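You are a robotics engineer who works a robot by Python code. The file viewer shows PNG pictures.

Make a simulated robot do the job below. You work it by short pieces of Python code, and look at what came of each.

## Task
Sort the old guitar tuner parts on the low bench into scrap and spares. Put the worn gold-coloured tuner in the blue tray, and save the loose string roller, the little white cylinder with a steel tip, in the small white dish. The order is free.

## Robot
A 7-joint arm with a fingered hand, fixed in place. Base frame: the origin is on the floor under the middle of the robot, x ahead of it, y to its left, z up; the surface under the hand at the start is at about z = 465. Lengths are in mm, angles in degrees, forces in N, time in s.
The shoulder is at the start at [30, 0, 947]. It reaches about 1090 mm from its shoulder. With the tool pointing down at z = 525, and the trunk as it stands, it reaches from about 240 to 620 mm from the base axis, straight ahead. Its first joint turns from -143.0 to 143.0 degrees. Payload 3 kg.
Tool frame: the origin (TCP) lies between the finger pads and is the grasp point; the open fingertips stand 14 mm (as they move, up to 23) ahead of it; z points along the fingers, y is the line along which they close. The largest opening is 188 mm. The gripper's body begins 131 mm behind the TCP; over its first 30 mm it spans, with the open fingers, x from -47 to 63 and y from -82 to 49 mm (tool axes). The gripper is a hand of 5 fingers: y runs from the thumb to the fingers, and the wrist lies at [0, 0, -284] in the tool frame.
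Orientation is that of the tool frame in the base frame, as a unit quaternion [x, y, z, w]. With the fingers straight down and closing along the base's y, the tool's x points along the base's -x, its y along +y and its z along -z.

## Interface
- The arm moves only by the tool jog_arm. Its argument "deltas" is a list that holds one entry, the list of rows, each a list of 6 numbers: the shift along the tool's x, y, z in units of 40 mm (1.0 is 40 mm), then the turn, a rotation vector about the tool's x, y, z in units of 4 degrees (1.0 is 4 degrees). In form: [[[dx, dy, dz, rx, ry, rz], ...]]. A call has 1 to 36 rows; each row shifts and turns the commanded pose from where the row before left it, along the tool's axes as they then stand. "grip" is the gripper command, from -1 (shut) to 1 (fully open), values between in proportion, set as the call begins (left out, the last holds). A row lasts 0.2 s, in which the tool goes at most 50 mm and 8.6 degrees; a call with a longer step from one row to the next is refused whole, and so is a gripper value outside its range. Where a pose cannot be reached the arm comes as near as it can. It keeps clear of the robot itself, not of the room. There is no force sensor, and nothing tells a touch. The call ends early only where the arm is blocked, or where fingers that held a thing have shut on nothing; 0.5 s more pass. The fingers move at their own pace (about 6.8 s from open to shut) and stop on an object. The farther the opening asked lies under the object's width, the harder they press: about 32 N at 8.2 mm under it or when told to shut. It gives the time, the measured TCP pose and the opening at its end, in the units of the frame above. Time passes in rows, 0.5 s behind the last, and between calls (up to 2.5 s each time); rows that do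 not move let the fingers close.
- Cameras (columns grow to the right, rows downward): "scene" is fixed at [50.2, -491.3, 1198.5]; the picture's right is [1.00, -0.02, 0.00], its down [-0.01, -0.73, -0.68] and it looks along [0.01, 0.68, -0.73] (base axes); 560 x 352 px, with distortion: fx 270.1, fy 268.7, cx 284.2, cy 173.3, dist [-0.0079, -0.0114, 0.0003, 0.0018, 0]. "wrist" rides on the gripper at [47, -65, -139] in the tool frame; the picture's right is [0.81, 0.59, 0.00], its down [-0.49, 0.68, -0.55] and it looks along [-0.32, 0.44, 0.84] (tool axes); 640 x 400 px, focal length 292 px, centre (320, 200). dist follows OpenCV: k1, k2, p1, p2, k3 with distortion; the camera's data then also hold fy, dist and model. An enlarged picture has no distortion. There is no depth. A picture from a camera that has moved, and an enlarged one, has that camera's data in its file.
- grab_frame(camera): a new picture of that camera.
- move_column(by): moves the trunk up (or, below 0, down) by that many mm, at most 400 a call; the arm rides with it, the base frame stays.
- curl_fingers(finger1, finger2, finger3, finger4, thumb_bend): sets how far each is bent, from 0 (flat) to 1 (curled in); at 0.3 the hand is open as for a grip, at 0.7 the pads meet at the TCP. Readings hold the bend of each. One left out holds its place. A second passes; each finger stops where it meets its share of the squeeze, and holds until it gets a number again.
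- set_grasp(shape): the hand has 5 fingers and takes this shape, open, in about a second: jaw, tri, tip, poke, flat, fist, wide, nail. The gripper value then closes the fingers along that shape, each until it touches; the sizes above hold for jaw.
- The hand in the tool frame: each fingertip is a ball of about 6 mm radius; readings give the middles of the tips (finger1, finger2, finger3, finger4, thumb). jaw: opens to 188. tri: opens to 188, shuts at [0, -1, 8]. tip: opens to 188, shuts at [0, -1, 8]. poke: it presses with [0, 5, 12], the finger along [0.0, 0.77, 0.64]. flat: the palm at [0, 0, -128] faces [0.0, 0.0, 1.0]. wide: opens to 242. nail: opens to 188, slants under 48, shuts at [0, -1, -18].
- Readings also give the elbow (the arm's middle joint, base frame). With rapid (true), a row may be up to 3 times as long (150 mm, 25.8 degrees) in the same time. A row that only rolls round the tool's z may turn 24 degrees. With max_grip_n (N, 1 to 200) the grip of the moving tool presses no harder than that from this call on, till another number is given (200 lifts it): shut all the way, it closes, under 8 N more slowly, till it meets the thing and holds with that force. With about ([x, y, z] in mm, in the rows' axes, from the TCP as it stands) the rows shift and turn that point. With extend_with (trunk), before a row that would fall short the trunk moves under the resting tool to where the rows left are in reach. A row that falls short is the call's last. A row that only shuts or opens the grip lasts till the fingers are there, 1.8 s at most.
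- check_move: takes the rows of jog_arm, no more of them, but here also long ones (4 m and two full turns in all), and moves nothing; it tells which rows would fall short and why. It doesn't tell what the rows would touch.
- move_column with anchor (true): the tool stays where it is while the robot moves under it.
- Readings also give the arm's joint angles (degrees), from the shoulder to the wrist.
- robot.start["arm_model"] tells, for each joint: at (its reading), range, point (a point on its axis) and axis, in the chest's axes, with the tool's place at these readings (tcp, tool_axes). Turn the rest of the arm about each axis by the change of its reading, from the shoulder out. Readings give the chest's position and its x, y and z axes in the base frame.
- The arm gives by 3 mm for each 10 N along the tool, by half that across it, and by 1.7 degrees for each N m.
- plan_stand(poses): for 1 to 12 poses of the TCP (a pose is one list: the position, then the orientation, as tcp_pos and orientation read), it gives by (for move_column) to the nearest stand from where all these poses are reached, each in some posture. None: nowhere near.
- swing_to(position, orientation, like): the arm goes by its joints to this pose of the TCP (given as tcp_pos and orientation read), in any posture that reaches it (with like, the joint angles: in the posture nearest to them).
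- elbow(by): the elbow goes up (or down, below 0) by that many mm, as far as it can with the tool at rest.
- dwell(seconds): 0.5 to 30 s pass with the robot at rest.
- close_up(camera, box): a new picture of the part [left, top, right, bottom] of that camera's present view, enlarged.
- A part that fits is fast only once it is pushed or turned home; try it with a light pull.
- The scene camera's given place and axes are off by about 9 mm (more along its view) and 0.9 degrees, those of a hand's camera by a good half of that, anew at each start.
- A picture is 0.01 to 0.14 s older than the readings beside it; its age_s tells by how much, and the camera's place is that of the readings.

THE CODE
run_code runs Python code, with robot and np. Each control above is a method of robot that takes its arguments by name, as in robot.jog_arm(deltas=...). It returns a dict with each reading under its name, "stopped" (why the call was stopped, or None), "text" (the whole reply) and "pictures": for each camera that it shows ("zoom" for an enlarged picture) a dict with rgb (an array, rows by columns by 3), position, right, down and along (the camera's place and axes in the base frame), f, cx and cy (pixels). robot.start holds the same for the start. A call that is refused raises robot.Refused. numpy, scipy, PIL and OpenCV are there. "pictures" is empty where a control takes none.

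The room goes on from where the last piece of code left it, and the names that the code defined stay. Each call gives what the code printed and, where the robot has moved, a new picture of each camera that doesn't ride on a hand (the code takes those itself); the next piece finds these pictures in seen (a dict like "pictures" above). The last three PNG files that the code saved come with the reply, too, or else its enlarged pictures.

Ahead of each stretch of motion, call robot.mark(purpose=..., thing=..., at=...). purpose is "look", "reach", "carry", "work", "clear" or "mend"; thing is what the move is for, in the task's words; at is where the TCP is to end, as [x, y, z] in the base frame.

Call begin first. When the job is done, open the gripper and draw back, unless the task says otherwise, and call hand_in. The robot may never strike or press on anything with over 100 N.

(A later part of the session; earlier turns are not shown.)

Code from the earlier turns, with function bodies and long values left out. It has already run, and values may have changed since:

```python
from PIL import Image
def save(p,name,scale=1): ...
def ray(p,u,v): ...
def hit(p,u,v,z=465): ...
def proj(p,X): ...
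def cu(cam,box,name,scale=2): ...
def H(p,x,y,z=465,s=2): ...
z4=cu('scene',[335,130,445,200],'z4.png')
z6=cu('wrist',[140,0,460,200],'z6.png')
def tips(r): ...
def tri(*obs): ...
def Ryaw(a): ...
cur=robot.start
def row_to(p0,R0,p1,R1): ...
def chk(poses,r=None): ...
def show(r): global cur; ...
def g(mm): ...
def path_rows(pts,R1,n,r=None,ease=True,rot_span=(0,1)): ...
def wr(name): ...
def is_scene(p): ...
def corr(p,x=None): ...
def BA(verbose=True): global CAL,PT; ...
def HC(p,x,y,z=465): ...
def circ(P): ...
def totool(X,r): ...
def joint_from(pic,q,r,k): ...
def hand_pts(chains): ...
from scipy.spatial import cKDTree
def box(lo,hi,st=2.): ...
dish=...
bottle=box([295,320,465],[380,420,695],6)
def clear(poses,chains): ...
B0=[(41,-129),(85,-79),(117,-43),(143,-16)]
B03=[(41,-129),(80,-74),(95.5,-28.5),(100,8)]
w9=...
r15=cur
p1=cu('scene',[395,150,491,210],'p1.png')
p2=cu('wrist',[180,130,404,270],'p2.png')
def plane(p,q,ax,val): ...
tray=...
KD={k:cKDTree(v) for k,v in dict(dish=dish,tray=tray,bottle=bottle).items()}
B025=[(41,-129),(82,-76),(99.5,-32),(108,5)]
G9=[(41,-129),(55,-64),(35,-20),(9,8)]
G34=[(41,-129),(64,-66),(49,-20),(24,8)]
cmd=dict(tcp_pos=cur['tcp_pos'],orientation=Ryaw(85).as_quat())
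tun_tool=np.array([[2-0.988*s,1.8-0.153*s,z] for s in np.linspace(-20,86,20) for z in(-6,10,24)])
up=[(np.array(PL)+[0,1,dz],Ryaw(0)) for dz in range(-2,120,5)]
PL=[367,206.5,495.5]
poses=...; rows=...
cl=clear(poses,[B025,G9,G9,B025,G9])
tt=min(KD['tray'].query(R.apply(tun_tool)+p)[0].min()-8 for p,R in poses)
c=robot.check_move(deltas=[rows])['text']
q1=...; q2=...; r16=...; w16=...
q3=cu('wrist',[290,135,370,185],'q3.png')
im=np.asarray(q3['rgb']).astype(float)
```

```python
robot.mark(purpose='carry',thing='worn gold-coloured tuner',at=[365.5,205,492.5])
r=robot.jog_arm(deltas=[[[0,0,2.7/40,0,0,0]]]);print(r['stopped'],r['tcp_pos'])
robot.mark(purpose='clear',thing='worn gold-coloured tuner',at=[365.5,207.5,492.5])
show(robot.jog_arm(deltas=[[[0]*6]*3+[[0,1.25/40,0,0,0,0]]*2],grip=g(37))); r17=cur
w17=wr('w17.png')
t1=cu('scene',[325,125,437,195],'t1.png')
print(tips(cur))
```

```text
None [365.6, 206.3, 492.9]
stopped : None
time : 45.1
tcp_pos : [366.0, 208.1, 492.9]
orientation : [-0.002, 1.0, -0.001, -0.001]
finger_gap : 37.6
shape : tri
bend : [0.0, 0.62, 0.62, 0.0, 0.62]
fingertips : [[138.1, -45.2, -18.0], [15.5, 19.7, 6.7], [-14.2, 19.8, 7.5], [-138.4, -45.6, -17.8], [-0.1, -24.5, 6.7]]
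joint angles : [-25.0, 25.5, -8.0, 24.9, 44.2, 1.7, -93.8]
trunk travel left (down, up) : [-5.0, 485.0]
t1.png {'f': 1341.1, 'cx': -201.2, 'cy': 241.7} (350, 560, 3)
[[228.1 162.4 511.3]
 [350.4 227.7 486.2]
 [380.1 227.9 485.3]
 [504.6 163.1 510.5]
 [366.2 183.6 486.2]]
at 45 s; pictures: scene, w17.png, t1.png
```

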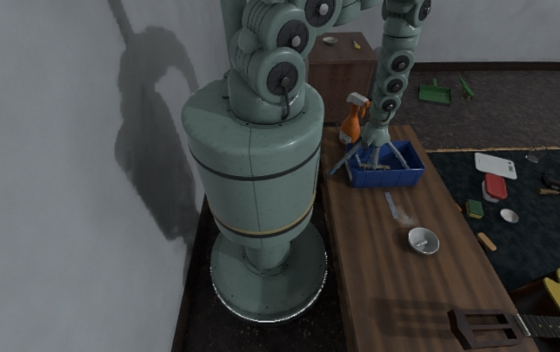

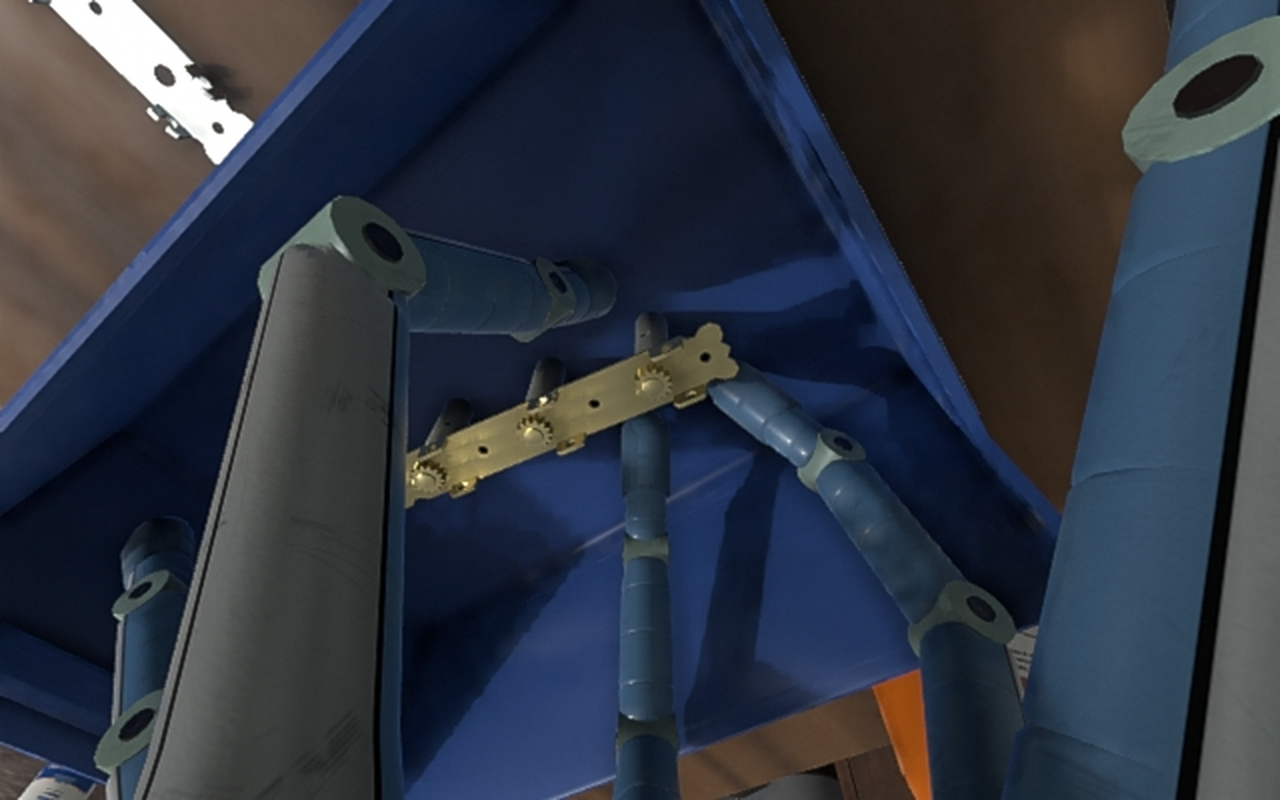

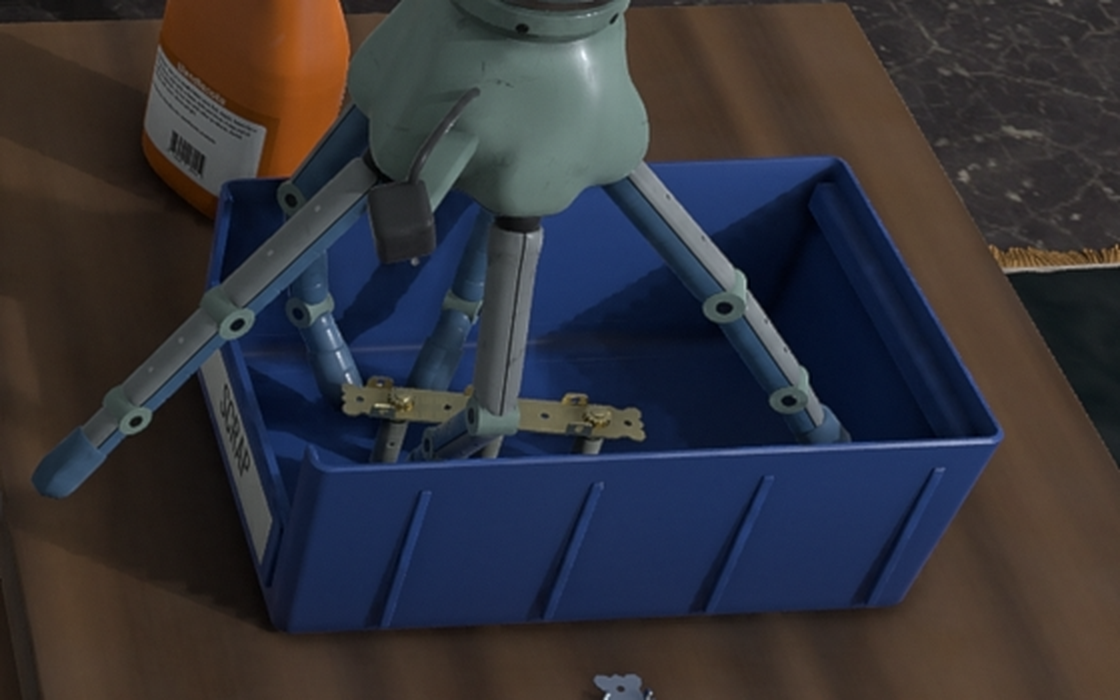

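```python
robot.mark(purpose='clear',thing='worn gold-coloured tuner',at=[440,175,730])
cmd=dict(tcp_pos=[366,208,493],orientation=Ryaw(0).as_quat())
rowsA,posesA=path_rows([[366,208,590]],Ryaw(0),7,r=cmd)
cmdB=dict(tcp_pos=[366,208,590],orientation=Ryaw(0).as_quat())
rowsB,posesB=path_rows([[385,198,660],[440,175,730]],Ryaw(0),20,r=cmdB)
print(clear(posesA,[B0,G34,G34,B0,G34]),clear(posesB,[B0,B03,B03,B0,B03]))
c=robot.check_move(deltas=[rowsA+rowsB])['text'];print(c)
if c.startswith('every'):
    r=robot.jog_arm(deltas=[rowsA]);print(r['stopped'],r['tcp_pos'])
    if not r['stopped']:
        show(robot.jog_arm(deltas=[rowsB],grip=1))
    u1=cu('scene',[320,85,500,265],'u1.png')
    u2=cu('scene',[335,130,445,200],'u2.png')
    u3=cu('scene',[365,180,475,260],'u3.png')
```

```text
{'dish': (217.2, 'row', 0, 'finger', 4), 'tray': (9.7, 'row', 0, 'finger', 2), 'bottle': (53.3, 'row', 4, 'finger', 2), 'table': 20.5} {'dish': (200.5, 'row', 0, 'finger', 5), 'tray': (24.6, 'row', 0, 'finger', 3), 'bottle': (24.5, 'row', 0, 'finger', 2), 'table': 112.8}
every row is in reach
fingertips at the last pose, as now bent (base frame): [[303.0, 130.0, 748.0], [426.0, 195.0, 723.0], [455.0, 195.0, 722.0], [579.0, 130.0, 748.0], [441.0, 151.0, 723.0]]
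None [368.1, 208.5, 589.6]
stopped : None
time : 51.5
tcp_pos : [440.4, 176.5, 729.2]
orientation : [-0.002, 1.0, -0.001, -0.001]
finger_gap : 186.9
shape : tri
bend : [0.0, 0.3, 0.3, 0.0, 0.3]
fingertips : [[138.1, -45.2, -18.0], [59.1, 81.9, 8.3], [-58.7, 81.7, 7.9], [-138.4, -45.6, -17.8], [0.8, -100.2, 8.5]]
joint angles : [-9.2, 13.6, -17.8, 24.1, 39.0, 14.8, -86.2]
trunk travel left (down, up) : [-5.0, 485.0]
u1.png {'f': 517.1, 'cx': 37.4, 'cy': 171.7} (350, 560, 3)
u2.png {'f': 1341.1, 'cx': -246.0, 'cy': 216.7} (350, 560, 3)
u3.png {'f': 1167.9, 'cx': -309.1, 'cy': -29.1} (350, 560, 3)
at 52 s; pictures: scene, u1.png, u2.png, u3.png
```

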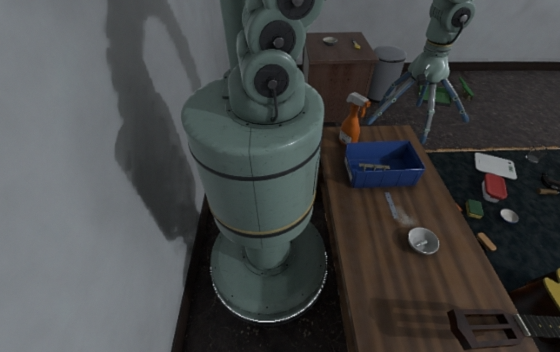

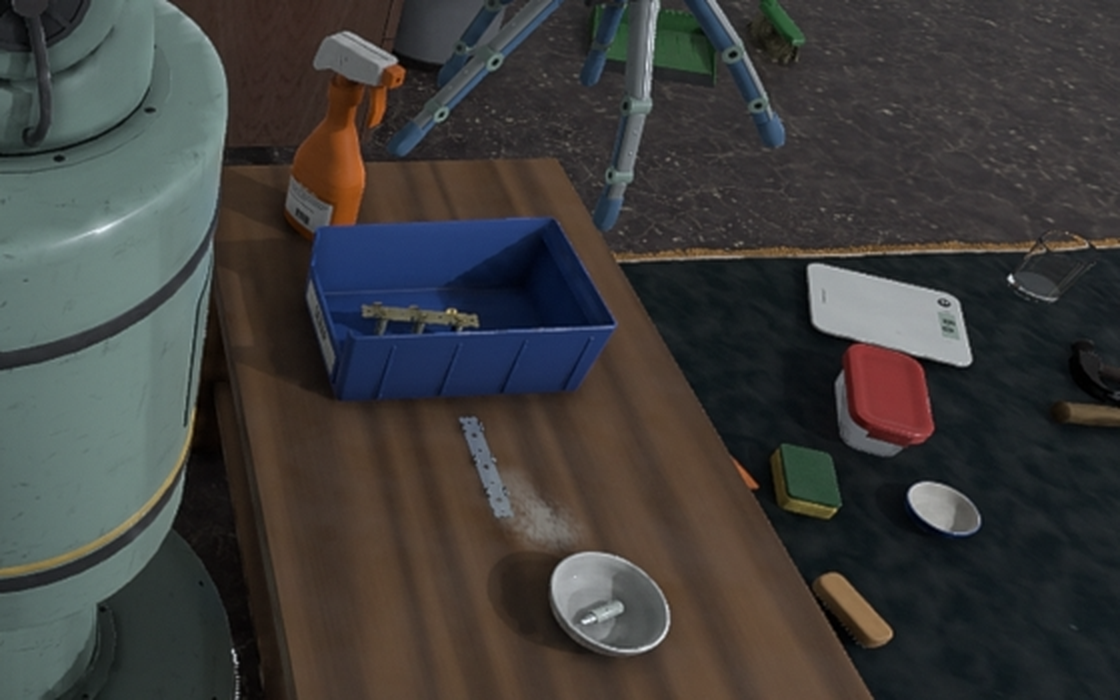

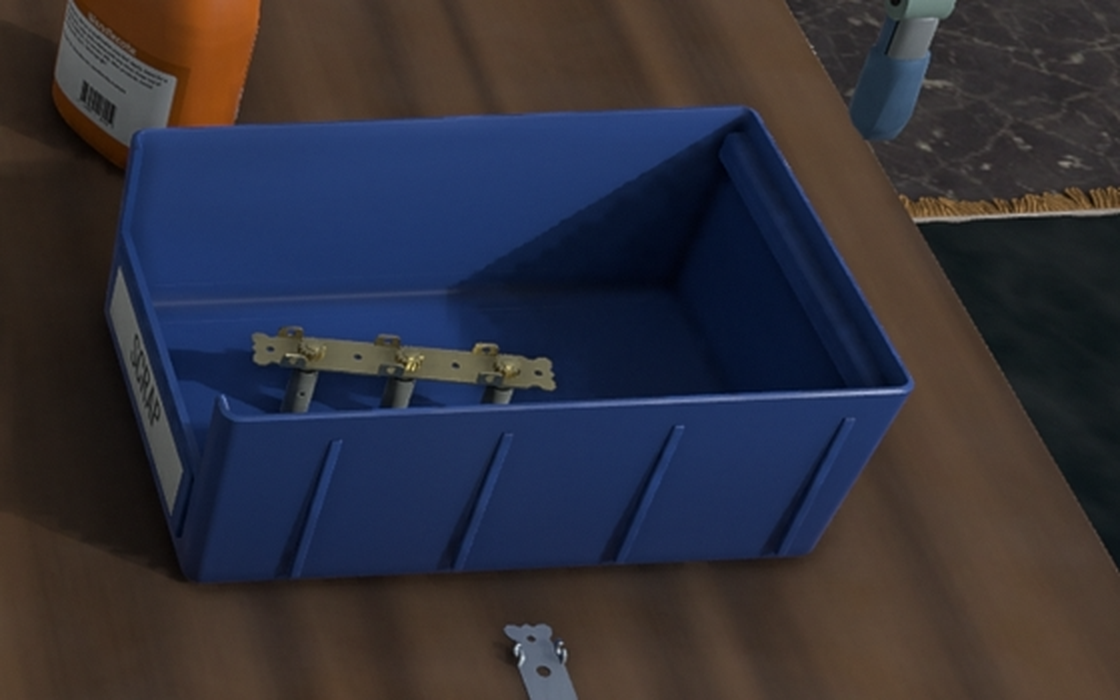

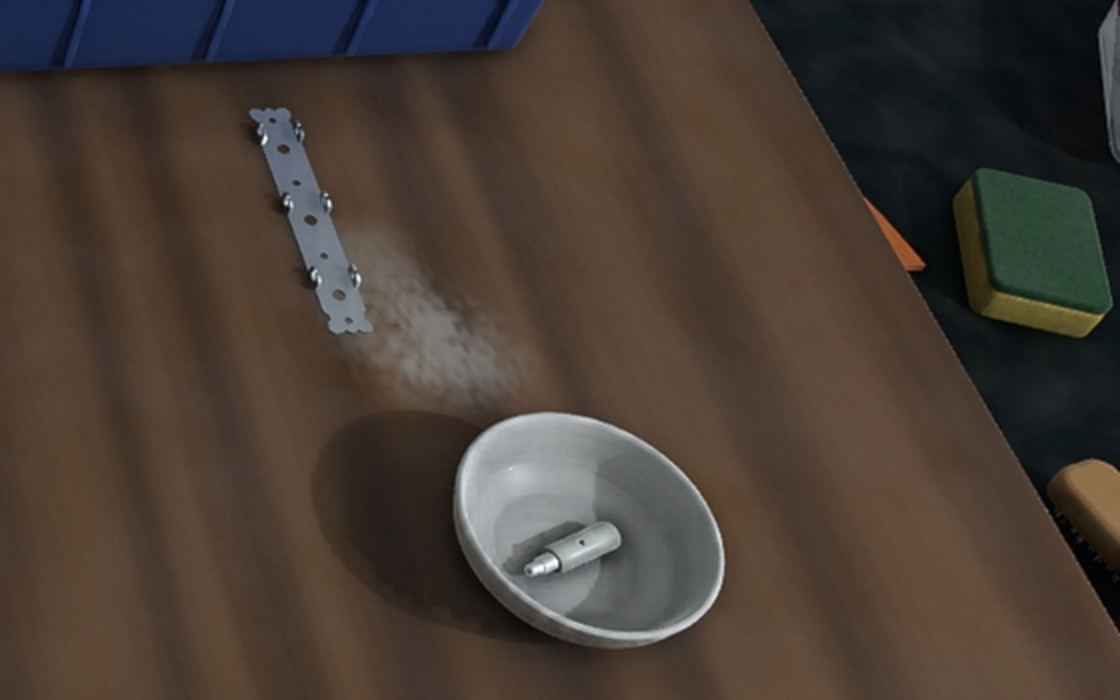

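Request:
hand_in()

```text
Handed in.
```

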